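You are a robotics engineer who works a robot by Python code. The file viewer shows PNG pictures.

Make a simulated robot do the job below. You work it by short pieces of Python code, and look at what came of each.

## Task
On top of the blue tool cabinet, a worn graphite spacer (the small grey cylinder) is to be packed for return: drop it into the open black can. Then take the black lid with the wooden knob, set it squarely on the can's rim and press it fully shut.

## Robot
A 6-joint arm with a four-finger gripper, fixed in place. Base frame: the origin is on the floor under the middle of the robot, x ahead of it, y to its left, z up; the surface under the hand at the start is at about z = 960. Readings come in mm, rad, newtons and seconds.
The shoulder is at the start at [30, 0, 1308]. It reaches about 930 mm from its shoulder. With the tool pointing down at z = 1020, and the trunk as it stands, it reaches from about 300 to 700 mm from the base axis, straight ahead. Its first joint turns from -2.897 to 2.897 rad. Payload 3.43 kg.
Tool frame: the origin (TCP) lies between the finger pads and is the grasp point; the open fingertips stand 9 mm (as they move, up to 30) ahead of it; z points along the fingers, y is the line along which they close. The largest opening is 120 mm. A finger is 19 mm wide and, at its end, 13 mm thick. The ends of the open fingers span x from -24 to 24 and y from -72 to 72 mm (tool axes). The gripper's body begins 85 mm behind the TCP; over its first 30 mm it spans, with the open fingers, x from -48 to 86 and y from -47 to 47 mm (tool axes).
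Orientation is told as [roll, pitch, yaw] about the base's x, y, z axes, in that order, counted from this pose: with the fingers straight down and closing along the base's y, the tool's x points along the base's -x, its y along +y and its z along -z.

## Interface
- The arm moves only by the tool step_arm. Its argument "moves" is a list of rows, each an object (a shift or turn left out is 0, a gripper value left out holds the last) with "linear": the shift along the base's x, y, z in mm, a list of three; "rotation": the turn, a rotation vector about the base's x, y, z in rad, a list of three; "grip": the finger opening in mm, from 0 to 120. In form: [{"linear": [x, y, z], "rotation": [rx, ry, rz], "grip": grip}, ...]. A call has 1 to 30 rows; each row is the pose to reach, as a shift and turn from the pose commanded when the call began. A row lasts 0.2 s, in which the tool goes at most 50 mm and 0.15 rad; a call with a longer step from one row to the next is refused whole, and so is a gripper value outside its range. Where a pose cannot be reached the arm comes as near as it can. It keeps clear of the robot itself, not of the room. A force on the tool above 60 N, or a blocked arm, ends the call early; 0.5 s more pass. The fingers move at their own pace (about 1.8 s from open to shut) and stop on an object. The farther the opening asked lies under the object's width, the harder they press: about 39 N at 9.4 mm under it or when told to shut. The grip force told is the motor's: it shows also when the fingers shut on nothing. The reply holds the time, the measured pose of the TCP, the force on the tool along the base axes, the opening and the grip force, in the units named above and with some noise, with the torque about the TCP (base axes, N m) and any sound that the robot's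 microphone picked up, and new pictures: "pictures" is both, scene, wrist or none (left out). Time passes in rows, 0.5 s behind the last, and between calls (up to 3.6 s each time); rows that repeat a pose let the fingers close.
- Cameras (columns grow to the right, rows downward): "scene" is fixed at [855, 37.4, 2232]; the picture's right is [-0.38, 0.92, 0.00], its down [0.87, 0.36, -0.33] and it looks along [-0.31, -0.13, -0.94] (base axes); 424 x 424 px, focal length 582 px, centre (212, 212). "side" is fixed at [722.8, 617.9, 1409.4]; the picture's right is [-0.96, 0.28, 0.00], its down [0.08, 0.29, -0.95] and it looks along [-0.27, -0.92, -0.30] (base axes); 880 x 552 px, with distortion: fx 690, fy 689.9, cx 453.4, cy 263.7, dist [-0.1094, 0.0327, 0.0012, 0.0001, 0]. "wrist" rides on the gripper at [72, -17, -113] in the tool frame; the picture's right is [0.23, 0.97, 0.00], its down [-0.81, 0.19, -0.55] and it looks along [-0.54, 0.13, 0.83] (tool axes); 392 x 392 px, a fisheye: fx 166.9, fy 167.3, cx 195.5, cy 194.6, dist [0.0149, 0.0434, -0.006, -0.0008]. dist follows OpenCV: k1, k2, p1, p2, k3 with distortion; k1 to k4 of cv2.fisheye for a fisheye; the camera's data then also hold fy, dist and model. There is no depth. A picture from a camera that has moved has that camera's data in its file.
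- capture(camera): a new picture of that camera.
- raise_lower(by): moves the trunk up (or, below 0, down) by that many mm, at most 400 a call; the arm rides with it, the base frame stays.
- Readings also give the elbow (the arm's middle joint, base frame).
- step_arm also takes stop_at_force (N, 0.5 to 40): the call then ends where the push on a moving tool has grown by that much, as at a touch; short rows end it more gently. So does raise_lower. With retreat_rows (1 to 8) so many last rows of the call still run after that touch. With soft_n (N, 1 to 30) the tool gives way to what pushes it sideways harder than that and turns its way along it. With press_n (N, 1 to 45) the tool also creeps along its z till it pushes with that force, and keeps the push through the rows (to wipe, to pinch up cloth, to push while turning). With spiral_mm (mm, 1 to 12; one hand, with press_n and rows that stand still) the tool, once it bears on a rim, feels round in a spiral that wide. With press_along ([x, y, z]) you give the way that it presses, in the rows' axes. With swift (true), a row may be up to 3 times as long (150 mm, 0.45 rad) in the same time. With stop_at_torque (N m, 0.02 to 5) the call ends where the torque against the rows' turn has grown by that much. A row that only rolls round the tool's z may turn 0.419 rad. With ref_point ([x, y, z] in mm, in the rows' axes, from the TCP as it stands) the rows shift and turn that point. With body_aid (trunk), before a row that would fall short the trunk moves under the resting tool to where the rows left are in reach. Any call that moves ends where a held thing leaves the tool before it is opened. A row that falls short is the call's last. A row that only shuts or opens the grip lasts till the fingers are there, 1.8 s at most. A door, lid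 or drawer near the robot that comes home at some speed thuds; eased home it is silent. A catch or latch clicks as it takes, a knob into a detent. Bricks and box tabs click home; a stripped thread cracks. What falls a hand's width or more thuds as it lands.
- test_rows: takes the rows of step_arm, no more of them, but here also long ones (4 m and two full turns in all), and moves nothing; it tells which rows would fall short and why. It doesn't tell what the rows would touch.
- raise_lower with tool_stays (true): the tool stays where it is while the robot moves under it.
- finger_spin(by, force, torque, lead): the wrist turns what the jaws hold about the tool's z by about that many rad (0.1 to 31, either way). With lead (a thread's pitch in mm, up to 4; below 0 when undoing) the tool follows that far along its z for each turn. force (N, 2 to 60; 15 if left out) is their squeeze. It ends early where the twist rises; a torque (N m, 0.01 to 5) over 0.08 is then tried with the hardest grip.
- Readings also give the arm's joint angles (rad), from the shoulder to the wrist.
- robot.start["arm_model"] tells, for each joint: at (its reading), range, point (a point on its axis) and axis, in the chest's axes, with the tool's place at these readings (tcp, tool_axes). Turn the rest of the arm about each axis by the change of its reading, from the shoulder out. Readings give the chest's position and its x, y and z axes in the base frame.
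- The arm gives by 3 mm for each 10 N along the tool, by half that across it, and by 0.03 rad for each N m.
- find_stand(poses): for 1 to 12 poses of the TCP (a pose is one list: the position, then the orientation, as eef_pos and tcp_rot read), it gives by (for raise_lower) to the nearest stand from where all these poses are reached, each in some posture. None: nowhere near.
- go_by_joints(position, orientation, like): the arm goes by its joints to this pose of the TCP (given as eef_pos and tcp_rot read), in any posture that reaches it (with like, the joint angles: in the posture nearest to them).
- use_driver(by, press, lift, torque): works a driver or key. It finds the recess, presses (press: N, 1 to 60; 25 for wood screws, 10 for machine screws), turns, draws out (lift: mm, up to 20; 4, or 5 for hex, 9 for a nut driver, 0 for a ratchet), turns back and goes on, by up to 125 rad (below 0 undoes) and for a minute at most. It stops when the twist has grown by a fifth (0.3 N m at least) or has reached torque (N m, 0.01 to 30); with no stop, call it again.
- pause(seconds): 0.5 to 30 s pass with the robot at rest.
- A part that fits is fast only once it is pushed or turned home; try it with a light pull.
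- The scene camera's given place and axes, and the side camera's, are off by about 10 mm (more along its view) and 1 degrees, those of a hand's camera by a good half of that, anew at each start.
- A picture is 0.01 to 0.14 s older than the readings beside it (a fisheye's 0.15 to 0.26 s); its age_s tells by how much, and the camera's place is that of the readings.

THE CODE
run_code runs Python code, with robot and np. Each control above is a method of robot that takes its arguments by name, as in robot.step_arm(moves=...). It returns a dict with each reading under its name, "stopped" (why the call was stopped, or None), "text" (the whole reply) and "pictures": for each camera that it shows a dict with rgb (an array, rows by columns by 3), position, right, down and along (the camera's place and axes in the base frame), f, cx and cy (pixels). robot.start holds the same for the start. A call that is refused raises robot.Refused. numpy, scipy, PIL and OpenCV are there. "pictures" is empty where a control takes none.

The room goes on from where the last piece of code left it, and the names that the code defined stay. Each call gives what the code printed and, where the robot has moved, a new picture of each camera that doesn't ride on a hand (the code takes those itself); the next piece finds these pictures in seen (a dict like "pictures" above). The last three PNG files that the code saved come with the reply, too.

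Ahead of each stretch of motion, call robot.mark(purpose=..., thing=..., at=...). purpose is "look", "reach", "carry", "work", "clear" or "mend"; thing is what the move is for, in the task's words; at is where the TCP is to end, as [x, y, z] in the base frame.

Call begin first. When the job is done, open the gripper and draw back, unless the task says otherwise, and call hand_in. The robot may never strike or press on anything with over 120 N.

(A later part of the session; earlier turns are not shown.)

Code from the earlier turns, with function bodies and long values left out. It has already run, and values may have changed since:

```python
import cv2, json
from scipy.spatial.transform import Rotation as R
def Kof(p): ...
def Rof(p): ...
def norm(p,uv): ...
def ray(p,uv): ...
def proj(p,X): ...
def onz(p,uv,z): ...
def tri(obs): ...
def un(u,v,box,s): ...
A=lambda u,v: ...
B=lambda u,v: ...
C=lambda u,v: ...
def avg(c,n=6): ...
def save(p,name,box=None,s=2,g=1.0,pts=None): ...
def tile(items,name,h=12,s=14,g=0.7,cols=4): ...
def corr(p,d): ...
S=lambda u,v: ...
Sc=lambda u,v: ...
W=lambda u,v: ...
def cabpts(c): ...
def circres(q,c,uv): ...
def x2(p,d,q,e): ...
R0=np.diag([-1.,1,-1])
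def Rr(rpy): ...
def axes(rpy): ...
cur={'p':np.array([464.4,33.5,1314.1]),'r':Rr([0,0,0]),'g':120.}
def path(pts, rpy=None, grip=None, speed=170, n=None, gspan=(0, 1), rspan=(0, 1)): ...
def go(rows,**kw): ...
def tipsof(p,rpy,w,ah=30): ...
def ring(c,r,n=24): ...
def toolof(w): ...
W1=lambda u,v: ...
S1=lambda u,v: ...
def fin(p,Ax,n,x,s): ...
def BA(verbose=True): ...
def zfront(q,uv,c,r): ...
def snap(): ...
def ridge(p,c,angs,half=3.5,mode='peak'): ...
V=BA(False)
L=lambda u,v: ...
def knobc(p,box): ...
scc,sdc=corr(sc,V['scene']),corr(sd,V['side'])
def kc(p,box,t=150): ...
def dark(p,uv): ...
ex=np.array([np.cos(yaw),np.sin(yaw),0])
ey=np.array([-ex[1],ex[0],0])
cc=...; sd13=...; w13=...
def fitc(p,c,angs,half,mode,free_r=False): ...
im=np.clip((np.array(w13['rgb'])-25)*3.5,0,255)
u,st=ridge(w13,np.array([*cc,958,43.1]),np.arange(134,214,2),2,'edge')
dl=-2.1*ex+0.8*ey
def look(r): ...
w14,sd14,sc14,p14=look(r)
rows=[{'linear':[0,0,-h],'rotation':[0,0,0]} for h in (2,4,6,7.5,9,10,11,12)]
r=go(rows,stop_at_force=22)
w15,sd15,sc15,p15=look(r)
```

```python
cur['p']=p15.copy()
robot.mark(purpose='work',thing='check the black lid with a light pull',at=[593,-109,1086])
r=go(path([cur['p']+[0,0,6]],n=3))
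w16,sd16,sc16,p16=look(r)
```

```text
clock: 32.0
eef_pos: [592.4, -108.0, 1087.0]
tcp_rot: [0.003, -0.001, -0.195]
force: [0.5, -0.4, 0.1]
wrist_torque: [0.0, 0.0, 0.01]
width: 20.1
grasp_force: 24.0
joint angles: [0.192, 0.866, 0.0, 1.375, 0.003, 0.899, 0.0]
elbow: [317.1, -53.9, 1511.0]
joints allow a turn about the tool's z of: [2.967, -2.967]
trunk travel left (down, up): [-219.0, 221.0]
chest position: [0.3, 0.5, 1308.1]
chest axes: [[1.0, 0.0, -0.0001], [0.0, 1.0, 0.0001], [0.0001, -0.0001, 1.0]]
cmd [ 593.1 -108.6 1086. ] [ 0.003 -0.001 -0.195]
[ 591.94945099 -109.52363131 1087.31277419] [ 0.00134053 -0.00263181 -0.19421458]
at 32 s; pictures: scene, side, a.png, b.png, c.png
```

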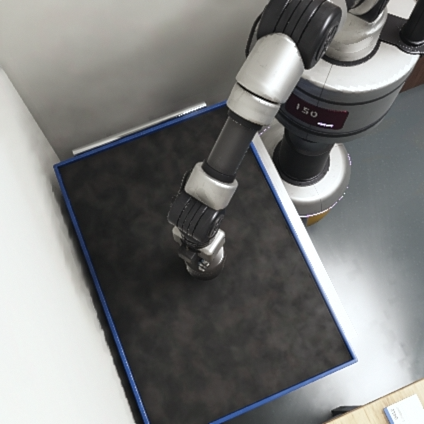

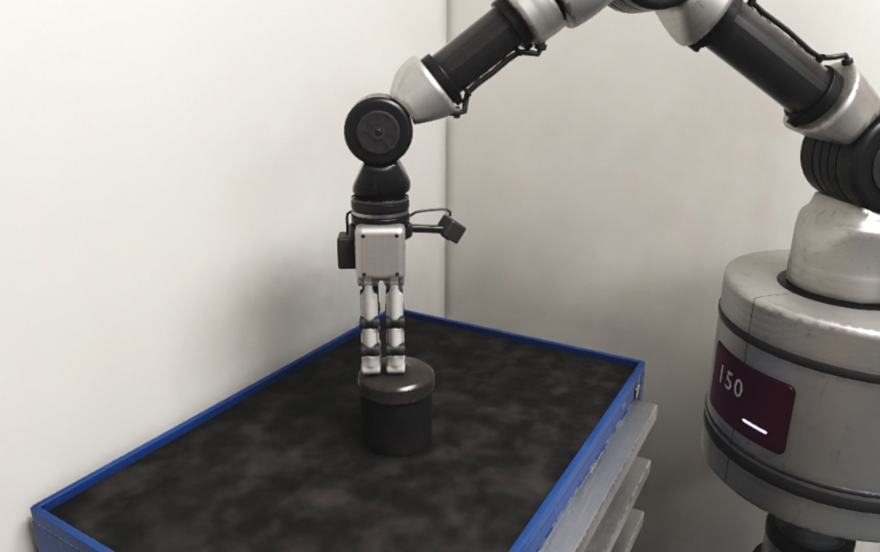

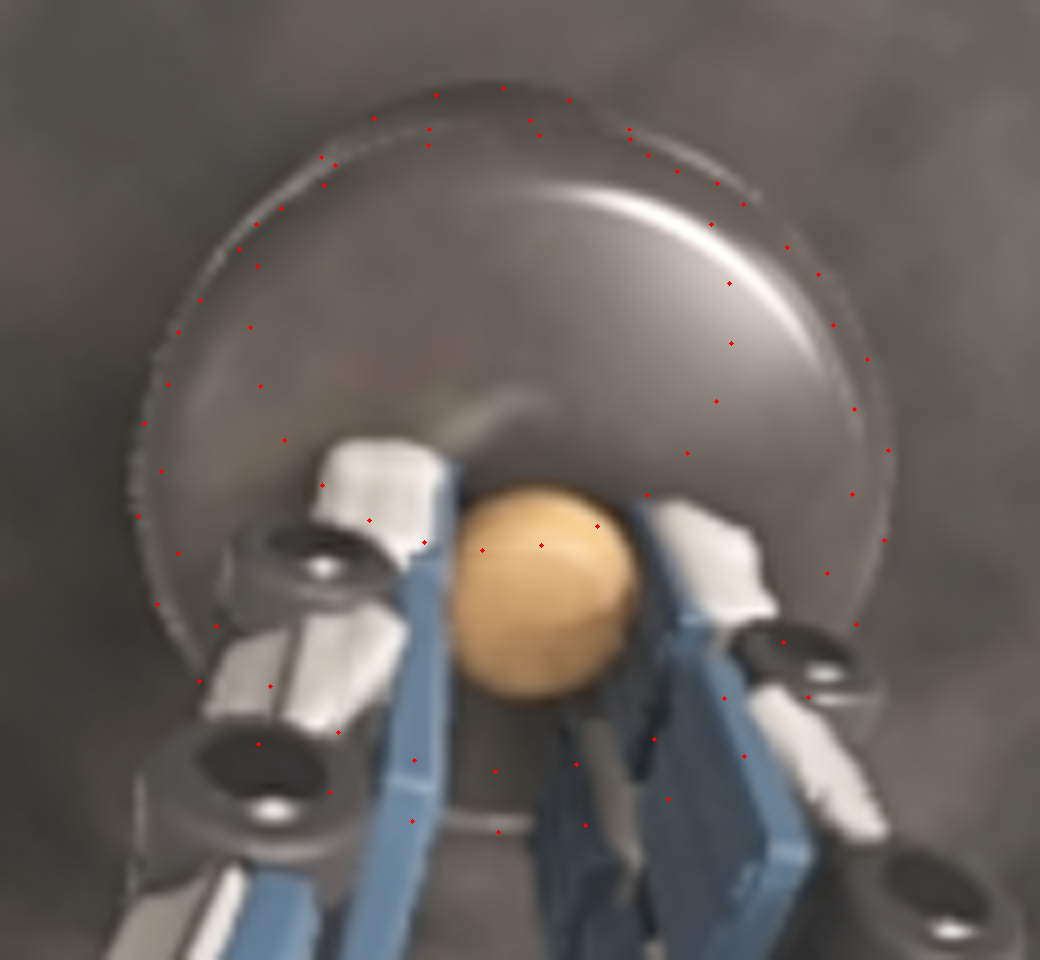

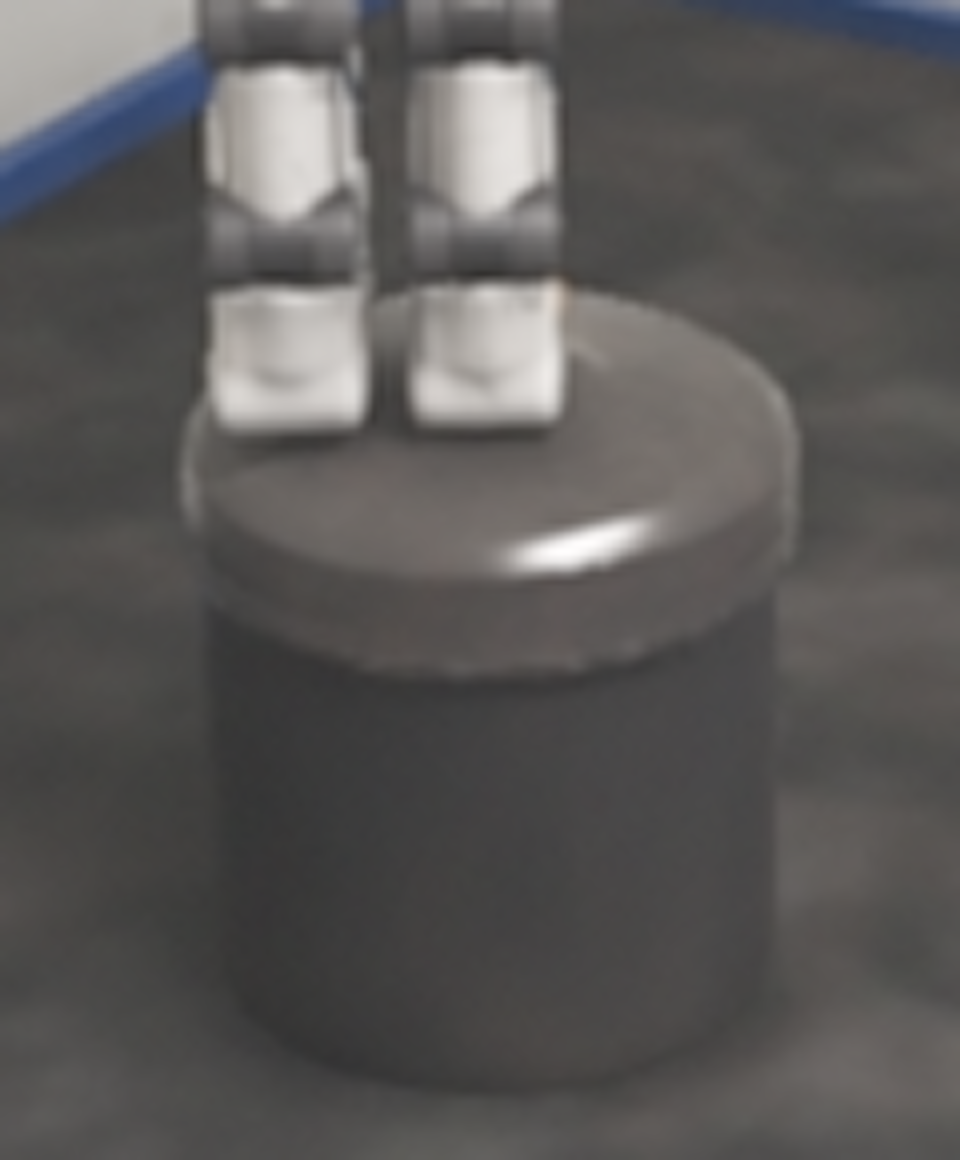

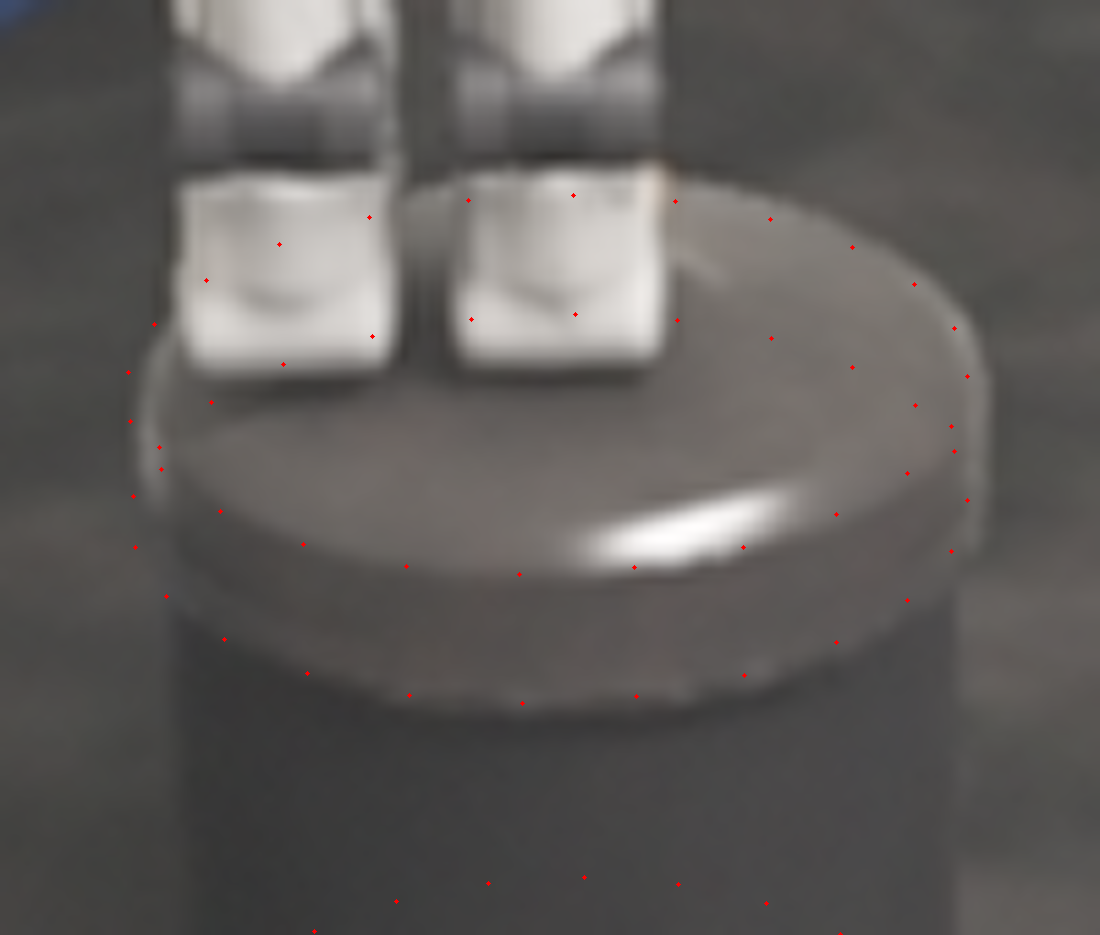

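```python
robot.mark(purpose='mend',thing='black lid',at=[593,-109,1101])
r=go(path([cur['p']+[0.4,0,15]],n=4))
w17,sd17,sc17,p17=look(r)
print('side rim',fitc(sd17,[*cc,1036.9,42.4],np.arange(10,165,4),1.5,'peak'))
print('can base',fitc(w17,[*cc,958,43.1],np.arange(168,210,2),2,'edge'),fitc(w13,[*cc,958,43.1],np.arange(168,210,2),2,'edge'))
print('lid',fitc(w17,[cc[0]-1,cc[1],p17[2]-57.3+15,45.2],np.r_[np.arange(66,150,3),np.arange(195,290,3),np.arange(-15,-3,1)],1.8,'peak',True))
```

```text
clock: 33.1
eef_pos: [593.5, -108.5, 1103.6]
tcp_rot: [0.003, -0.003, -0.195]
force: [0.8, 0.4, 0.0]
wrist_torque: [-0.02, -0.02, -0.01]
width: 20.1
grasp_force: 24.3
joint angles: [0.19, 0.843, 0.0, 1.365, 0.003, 0.932, 0.002]
elbow: [311.3, -54.2, 1514.0]
joints allow a turn about the tool's z of: [2.967, -2.967]
trunk travel left (down, up): [-219.0, 221.0]
chest position: [0.2, 0.6, 1308.2]
chest axes: [[1.0, 0.0, 0.0], [0.0, 1.0, 0.0], [0.0, 0.0, 1.0]]
cmd [ 593.5 -108.6 1101. ] [ 0.003 -0.001 -0.195]
[ 592.73049854 -108.10343223 1102.50347018] [ 0.0026087  -0.00220085 -0.19462444]
side rim (array([ 578.27, -106.34]), 'ex -1.26 ey 0.52 rms 0.23')
can base (array([ 578.02, -107.06]), 'ex -1.36 ey -0.22 rms 0.09') (array([ 579.12, -107.26]), 'ex -0.24 ey -0.21 rms 0.06')
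lid (array([ 578.38, -105.91,   44.99]), 'ex -1.23 ey 0.97 rms 0.77')
at 33 s; pictures: scene, side, a.png, b.png, c.png
```

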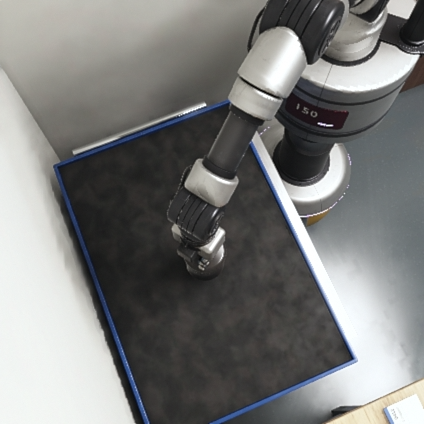

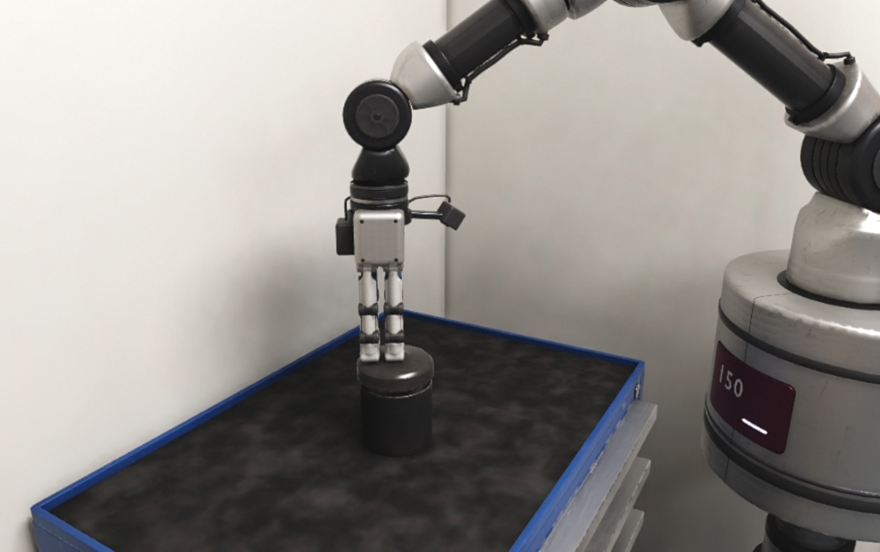

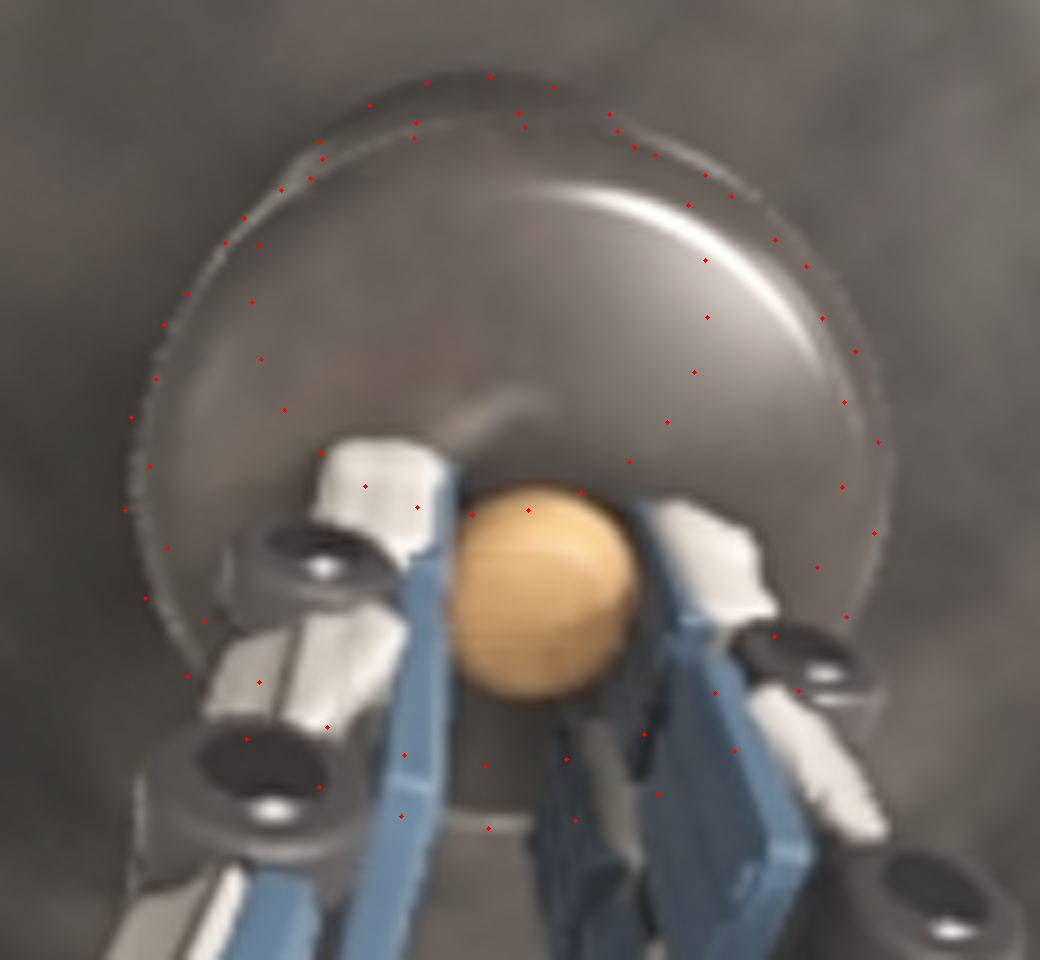

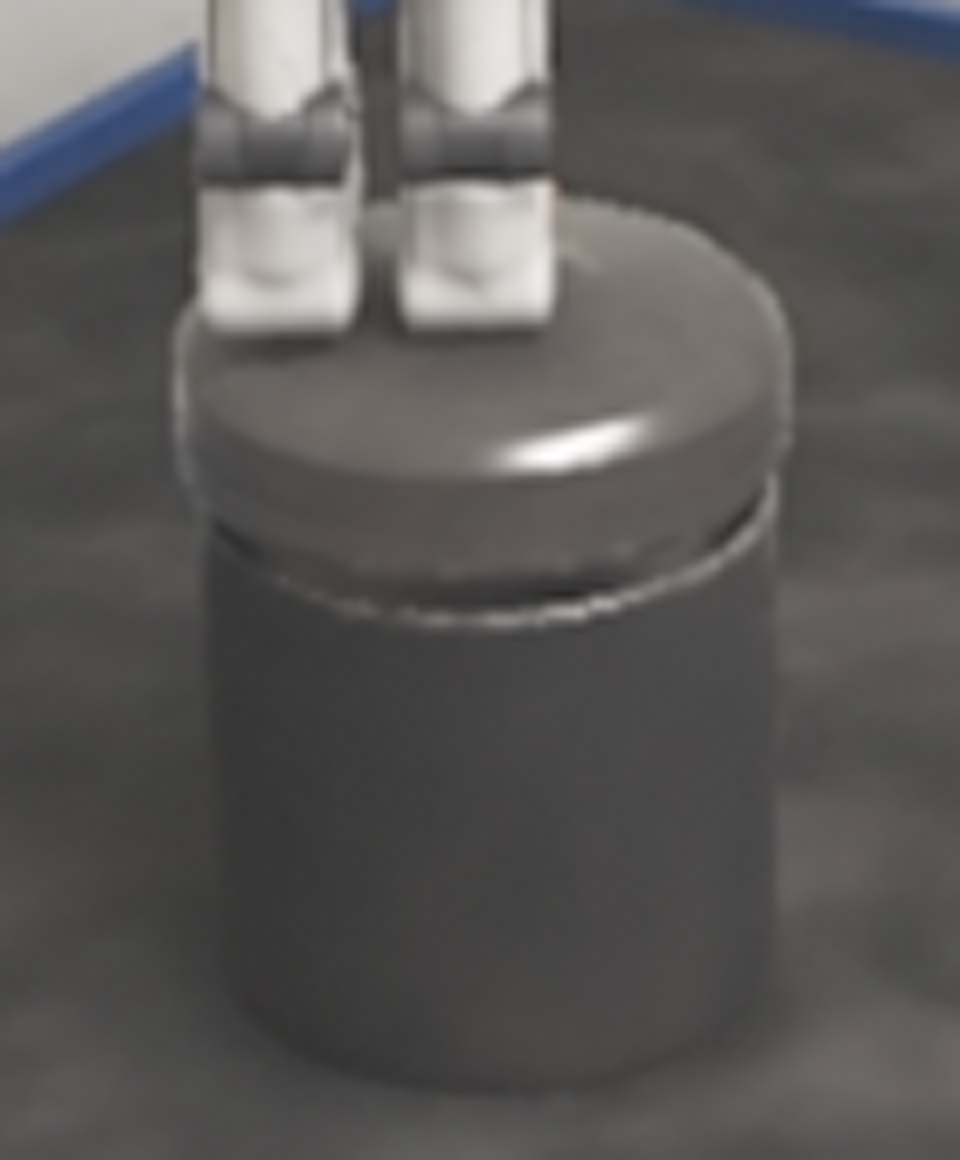

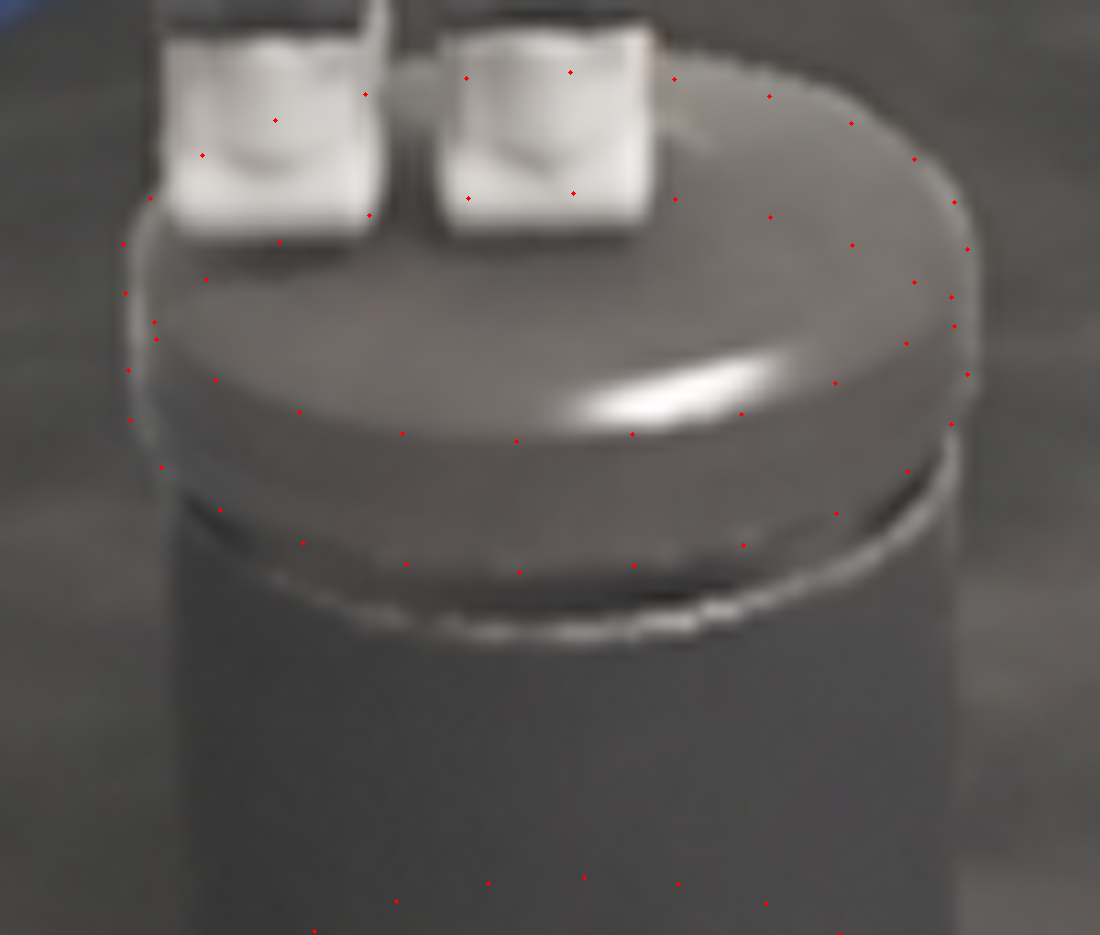

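```python
dl=-0.2*ex-0.7*ey
robot.mark(purpose='work',thing='press the black lid shut',at=[593,-109,1081])
rows=[{'linear':(dl*min(1,(i+1)/1.5)+[0,0,-h]).round(2).tolist(),'rotation':[0,0,0]} for i,h in enumerate([1.5,4,7,10,13,15.5,17.5,19.5,21.5,23.5,25.5,27.5,29.5])]
r=go(rows,stop_at_force=6)
w18,sd18,sc18,p18=look(r)
```

```text
clock: 36.0
eef_pos: [593.1, -109.8, 1082.7]
tcp_rot: [0.003, -0.001, -0.195]
force: [-0.8, 0.8, -1.1]
wrist_torque: [0.02, -0.05, 0.0]
width: 20.1
grasp_force: 23.7
joint angles: [0.195, 0.878, 0.0, 1.37, 0.003, 0.894, -0.002]
elbow: [317.4, -60.5, 1505.9]
joints allow a turn about the tool's z of: [2.967, -2.967]
trunk travel left (down, up): [-219.0, 221.0]
chest position: [0.2, 0.6, 1308.1]
chest axes: [[1.0, 0.0, 0.0], [0.0, 1.0, 0.0], [0.0, 0.0, 1.0]]
stopped in row 12: the force on the tool changed by as much as was asked; the commanded pose now lies on the row's line, as far along as the tool got
cmd [ 593.1 -109.8 1082.7] [ 0.003 -0.001 -0.195]
[ 592.65517214 -110.81687177 1081.81178246] [ 0.00067463 -0.00277571 -0.19577602]
at 36 s; pictures: scene, side, a.png, b.png, c.png
```

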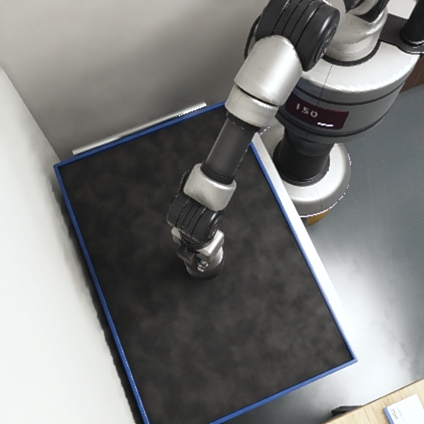

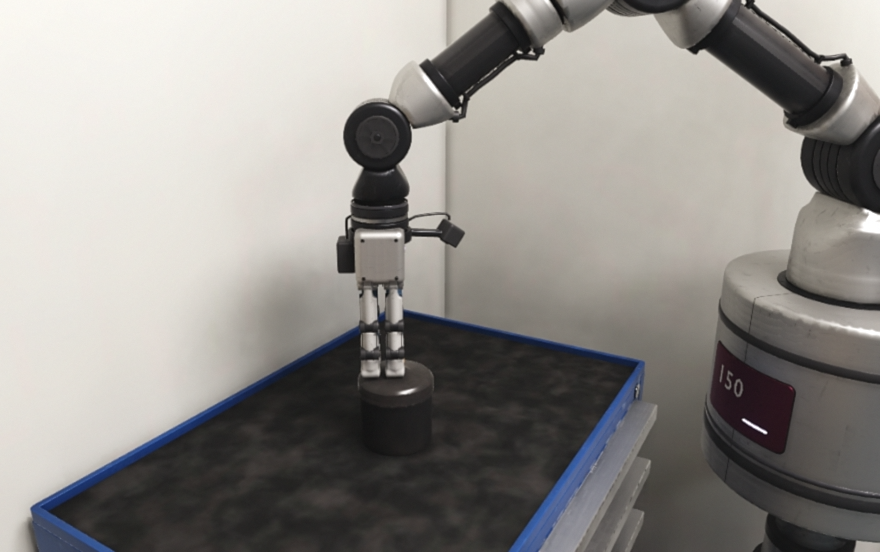

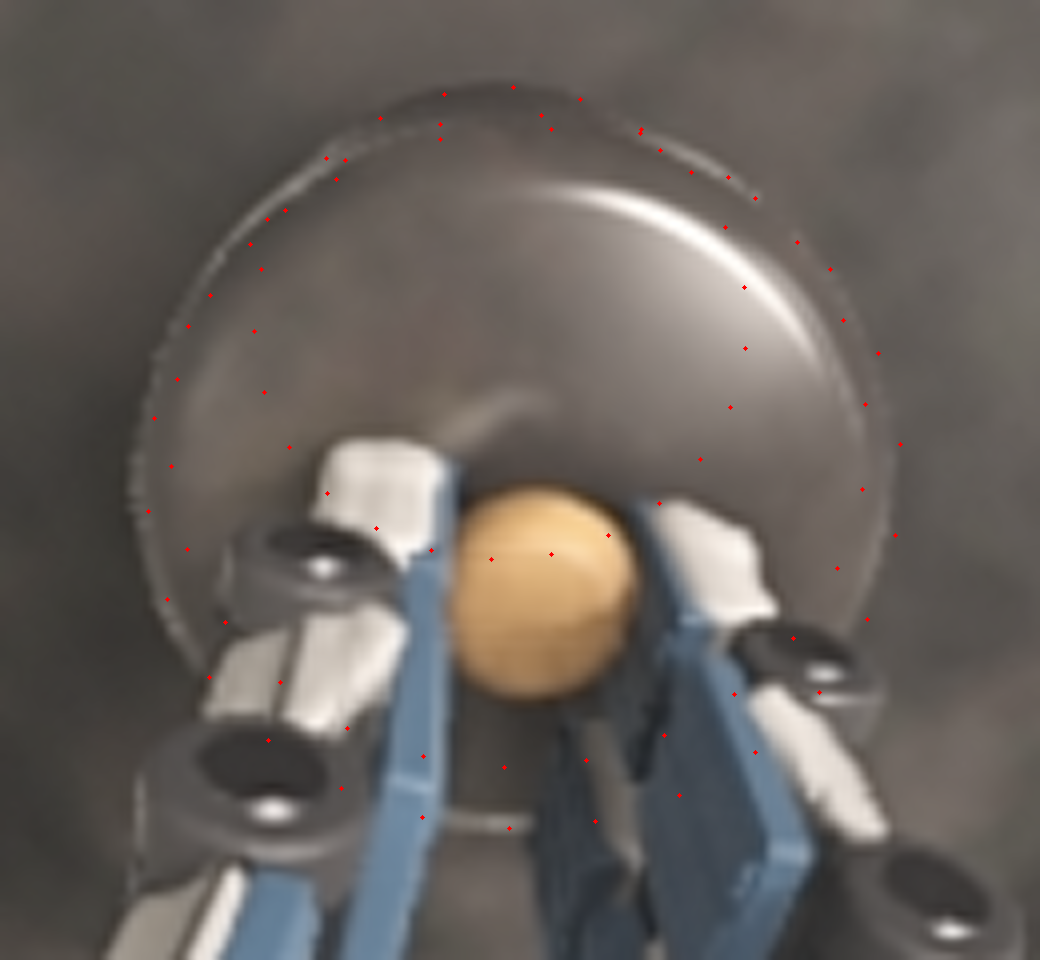

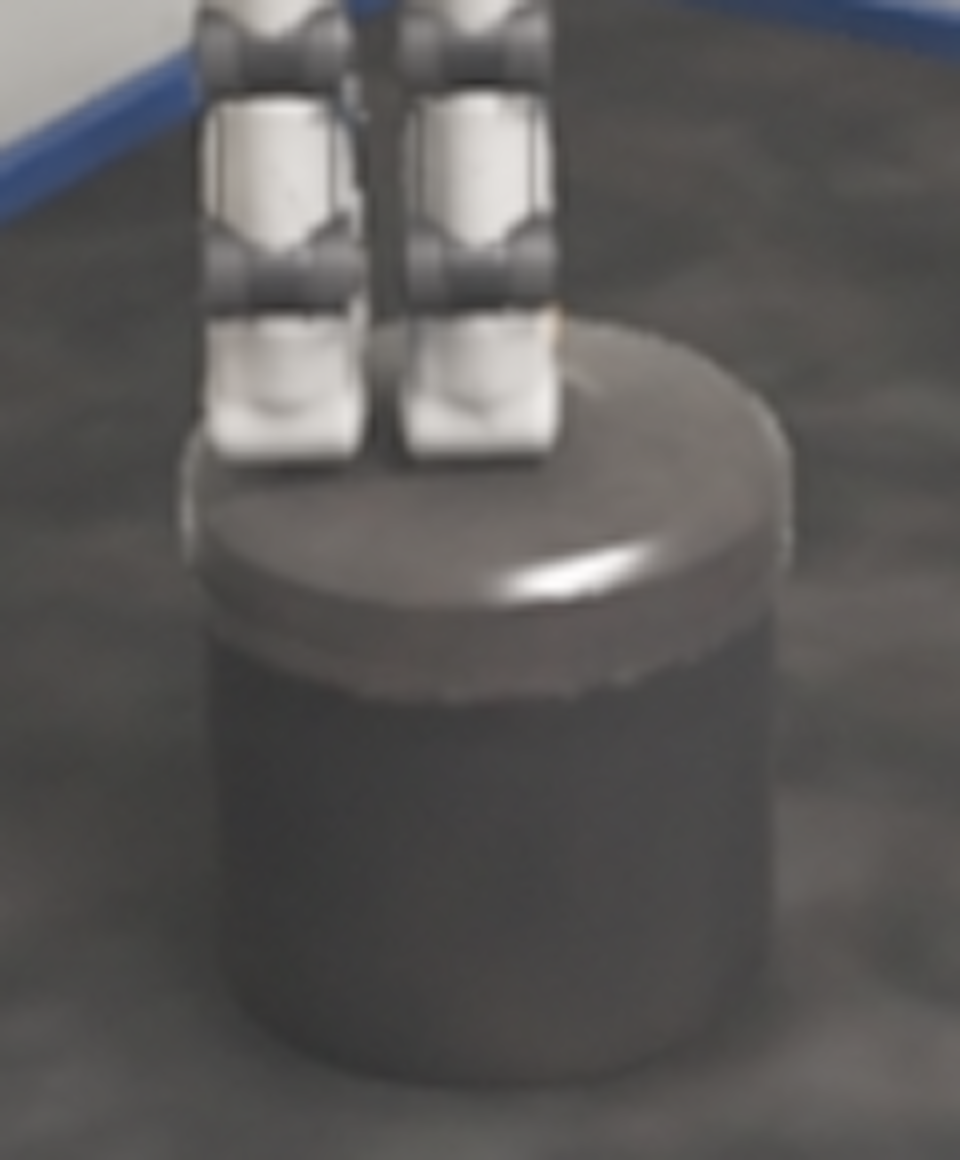

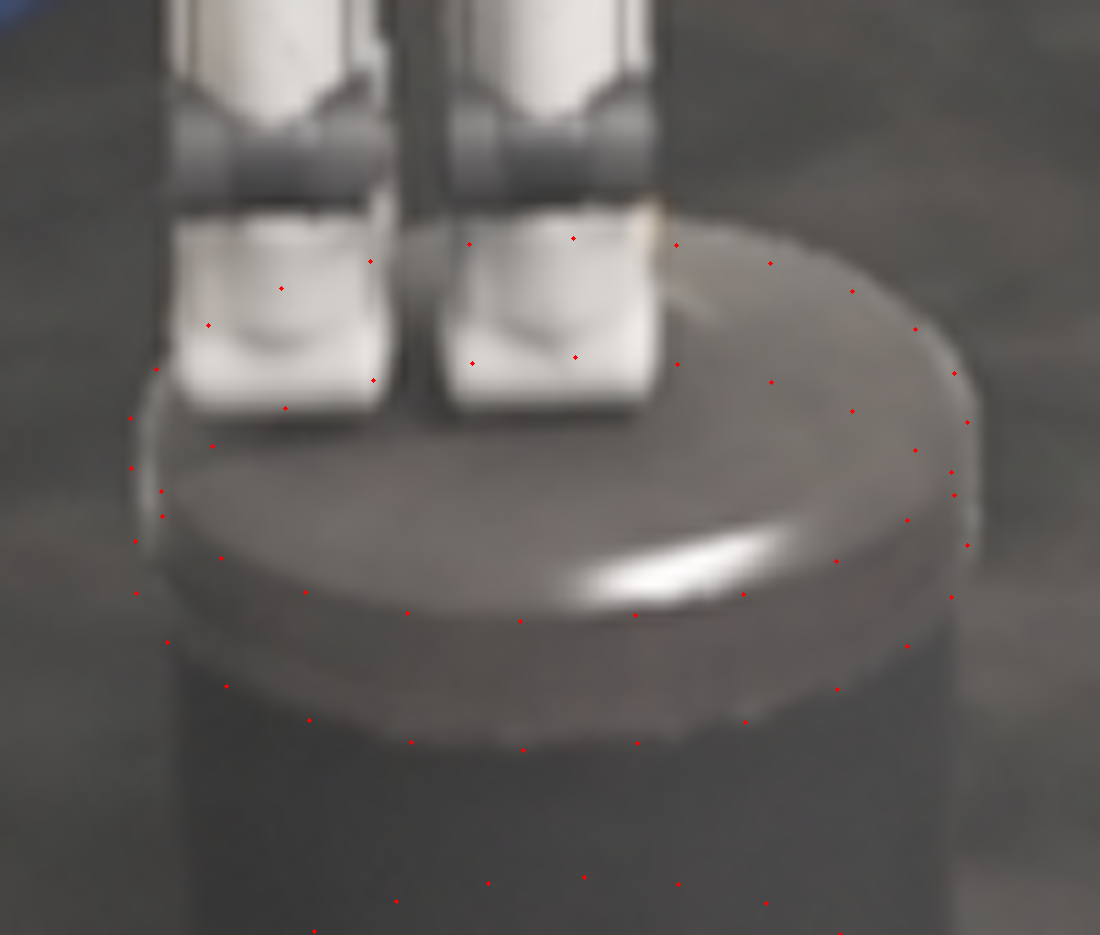

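```python
rows=[{'linear':[0,0,-h],'rotation':[0,0,0]} for h in (1.5,3,4,5,6,7,8,9,10)]
r=go(rows,stop_at_force=10.5)
w19,sd19,sc19,p19=look(r)
```

```text
clock: 37.9
eef_pos: [593.1, -109.2, 1081.7]
tcp_rot: [0.003, -0.001, -0.195]
force: [0.0, -0.7, 0.9]
wrist_torque: [0.0, -0.01, 0.0]
width: 20.1
grasp_force: 24.2
joint angles: [0.194, 0.878, 0.0, 1.372, 0.003, 0.89, -0.002]
elbow: [317.4, -60.5, 1505.9]
joints allow a turn about the tool's z of: [2.967, -2.967]
trunk travel left (down, up): [-219.0, 221.0]
chest position: [0.0, 0.7, 1308.1]
chest axes: [[1.0, 0.0, 0.0002], [0.0, 1.0, -0.0001], [-0.0002, 0.0001, 1.0]]
stopped in row 7: the force on the tool changed by as much as was asked; the commanded pose now lies on the row's line, as far along as the tool got
cmd [ 593.1 -109.2 1081.7] [ 0.003 -0.001 -0.195]
[ 592.57697548 -109.27548357 1079.92951391] [ 0.00159491 -0.00280293 -0.19524368]
at 38 s; pictures: scene, side, a.png, b.png, c.png
```

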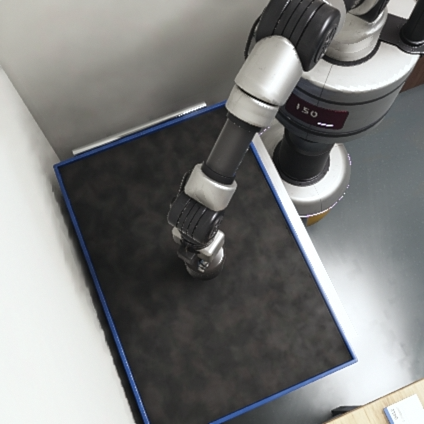

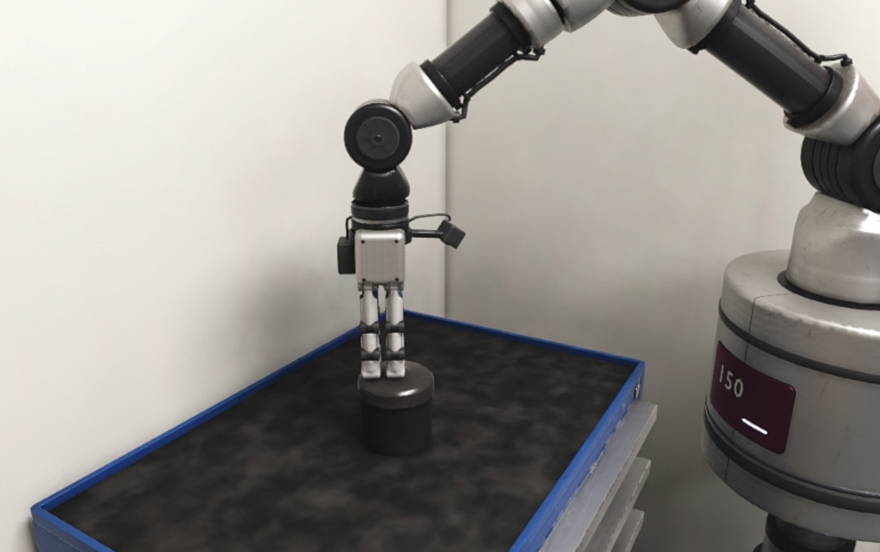

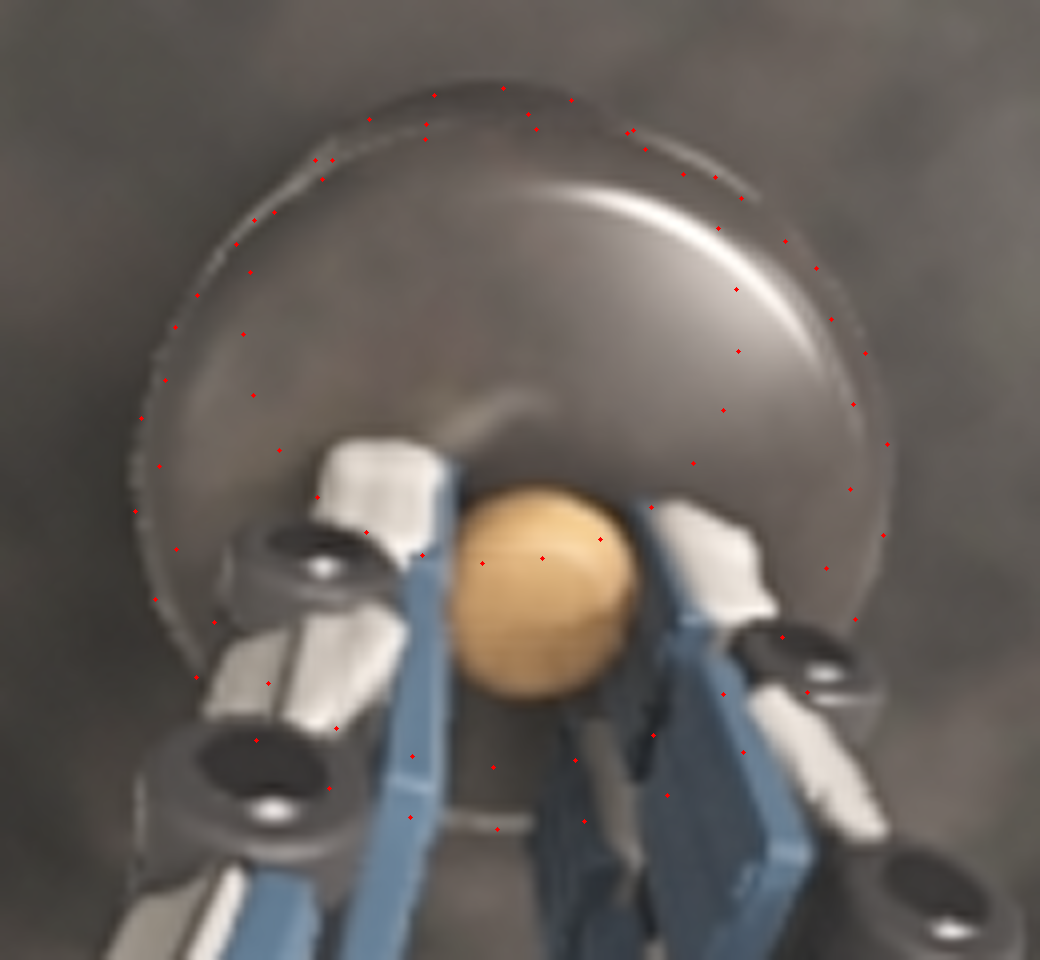

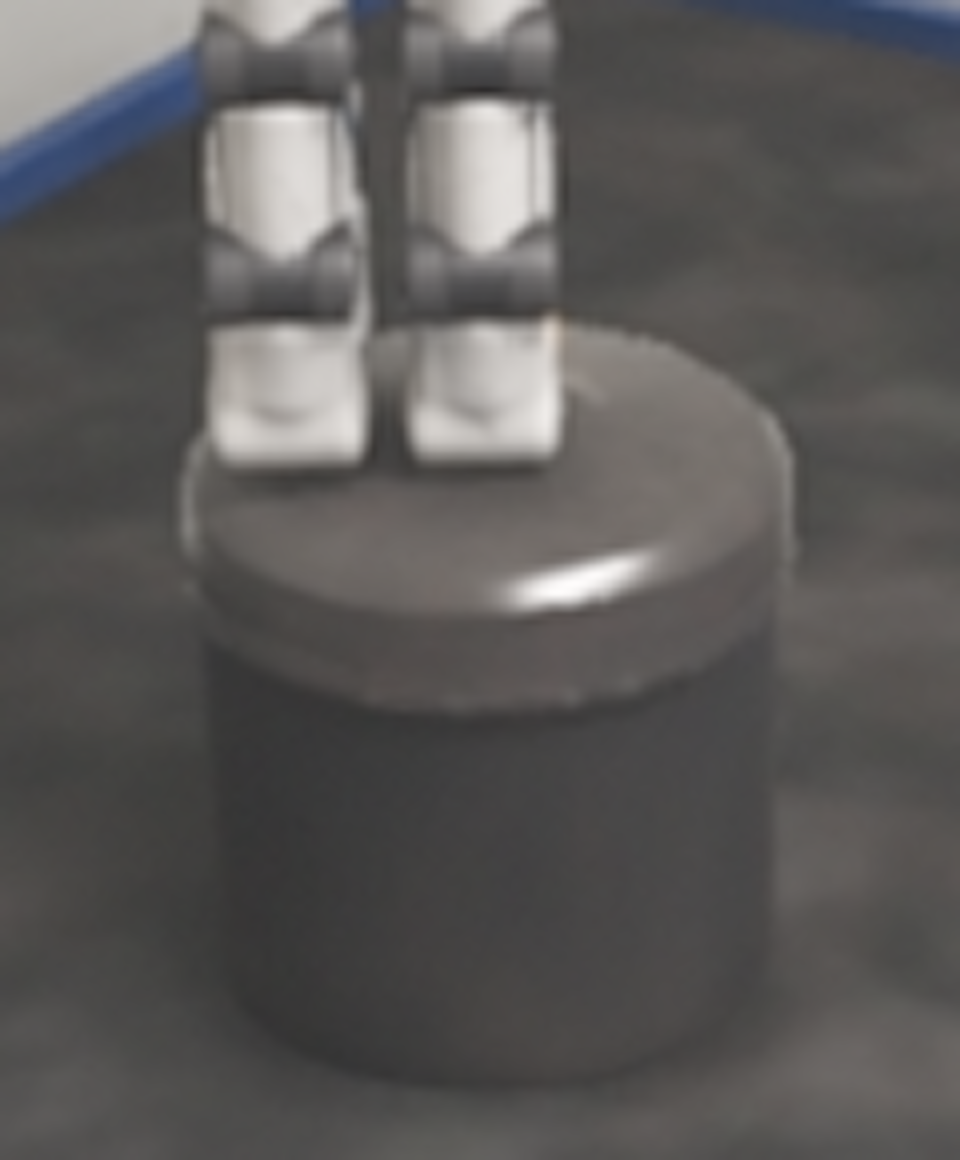

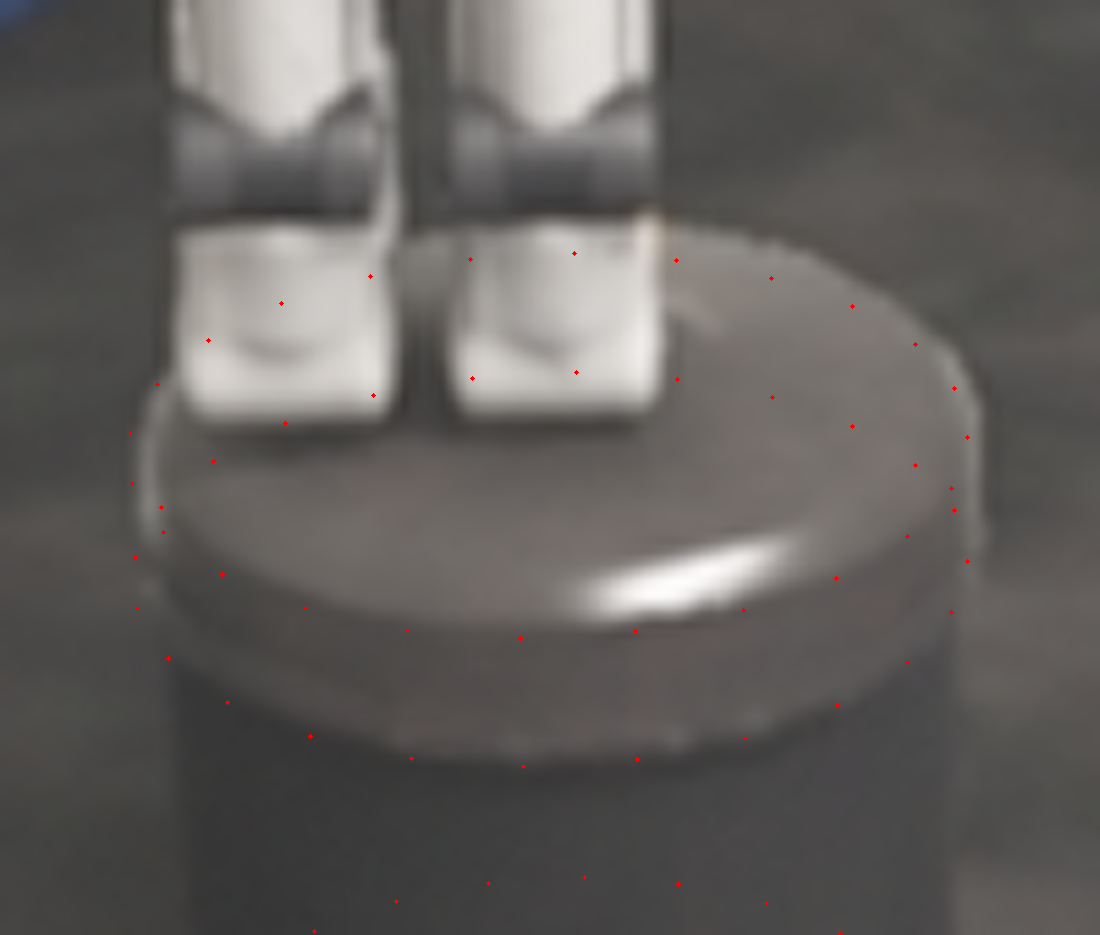

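```python
cur['p']=np.array([592.8,-109.3,1080.8])
robot.mark(purpose='work',thing='check the black lid with a light pull',at=[593,-109,1087])
r=go(path([cur['p']+[0,0,6]],n=3))
w20,sd20,sc20,p20=look(r)
def foot(s):
    g=np.array(s['rgb']).mean(2)[440:465,388:408].mean(1);g=cv2.resize(g[:,None].astype(np.float32),None,fx=1,fy=10,interpolation=cv2.INTER_CUBIC)[:,0]
    return 440+(g.argmin()+.5)/10-.5
print([round(foot(s),2) for s in(sd13,sd14,sd15,sd16,sd17,sd18,sd19,sd20)])
for n,w in((14,w14),(15,w15),(16,w16),(18,w18),(19,w19),(20,w20)):
    p,Ax=toolof(w);c_=fitc(w,[cc[0]-1,cc[1],958,43.1],np.arange(168,210,2),2,'edge')[0];print(n,(Ax.T@(np.r_[c_,1030]-p)).round(2))
```

```text
clock: 38.9
eef_pos: [591.7, -110.0, 1087.1]
tcp_rot: [0.003, -0.001, -0.195]
force: [-0.7, -1.5, -0.8]
wrist_torque: [0.04, -0.04, -0.02]
width: 20.1
grasp_force: 24.0
joint angles: [0.194, 0.866, 0.0, 1.374, 0.003, 0.899, -0.002]
elbow: [317.7, -55.8, 1510.1]
joints allow a turn about the tool's z of: [2.967, -2.967]
trunk travel left (down, up): [-219.0, 221.0]
chest position: [0.2, 0.6, 1308.2]
chest axes: [[1.0, 0.0, 0.0], [0.0, 1.0, 0.0], [0.0, 0.0, 1.0]]
cmd [ 592.8 -109.3 1086.8] [ 0.003 -0.001 -0.195]
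[ 592.32737926 -109.28890842 1085.82550995] [ 0.00120494 -0.0042213  -0.19576571]
[np.float64(454.85), np.float64(454.95), np.float64(454.95), np.float64(454.95), np.float64(455.35), np.float64(454.75), np.float64(454.75), np.float64(454.75)]
14 [14.63 -0.88 50.91]
15 [14.84 -0.97 49.99]
16 [14.2  -0.85 57.27]
18 [14.45 -0.46 51.77]
19 [14.67 -1.15 49.89]
20 [14.24 -1.02 55.76]
at 39 s; pictures: scene, side, a.png, b.png, c.png
```

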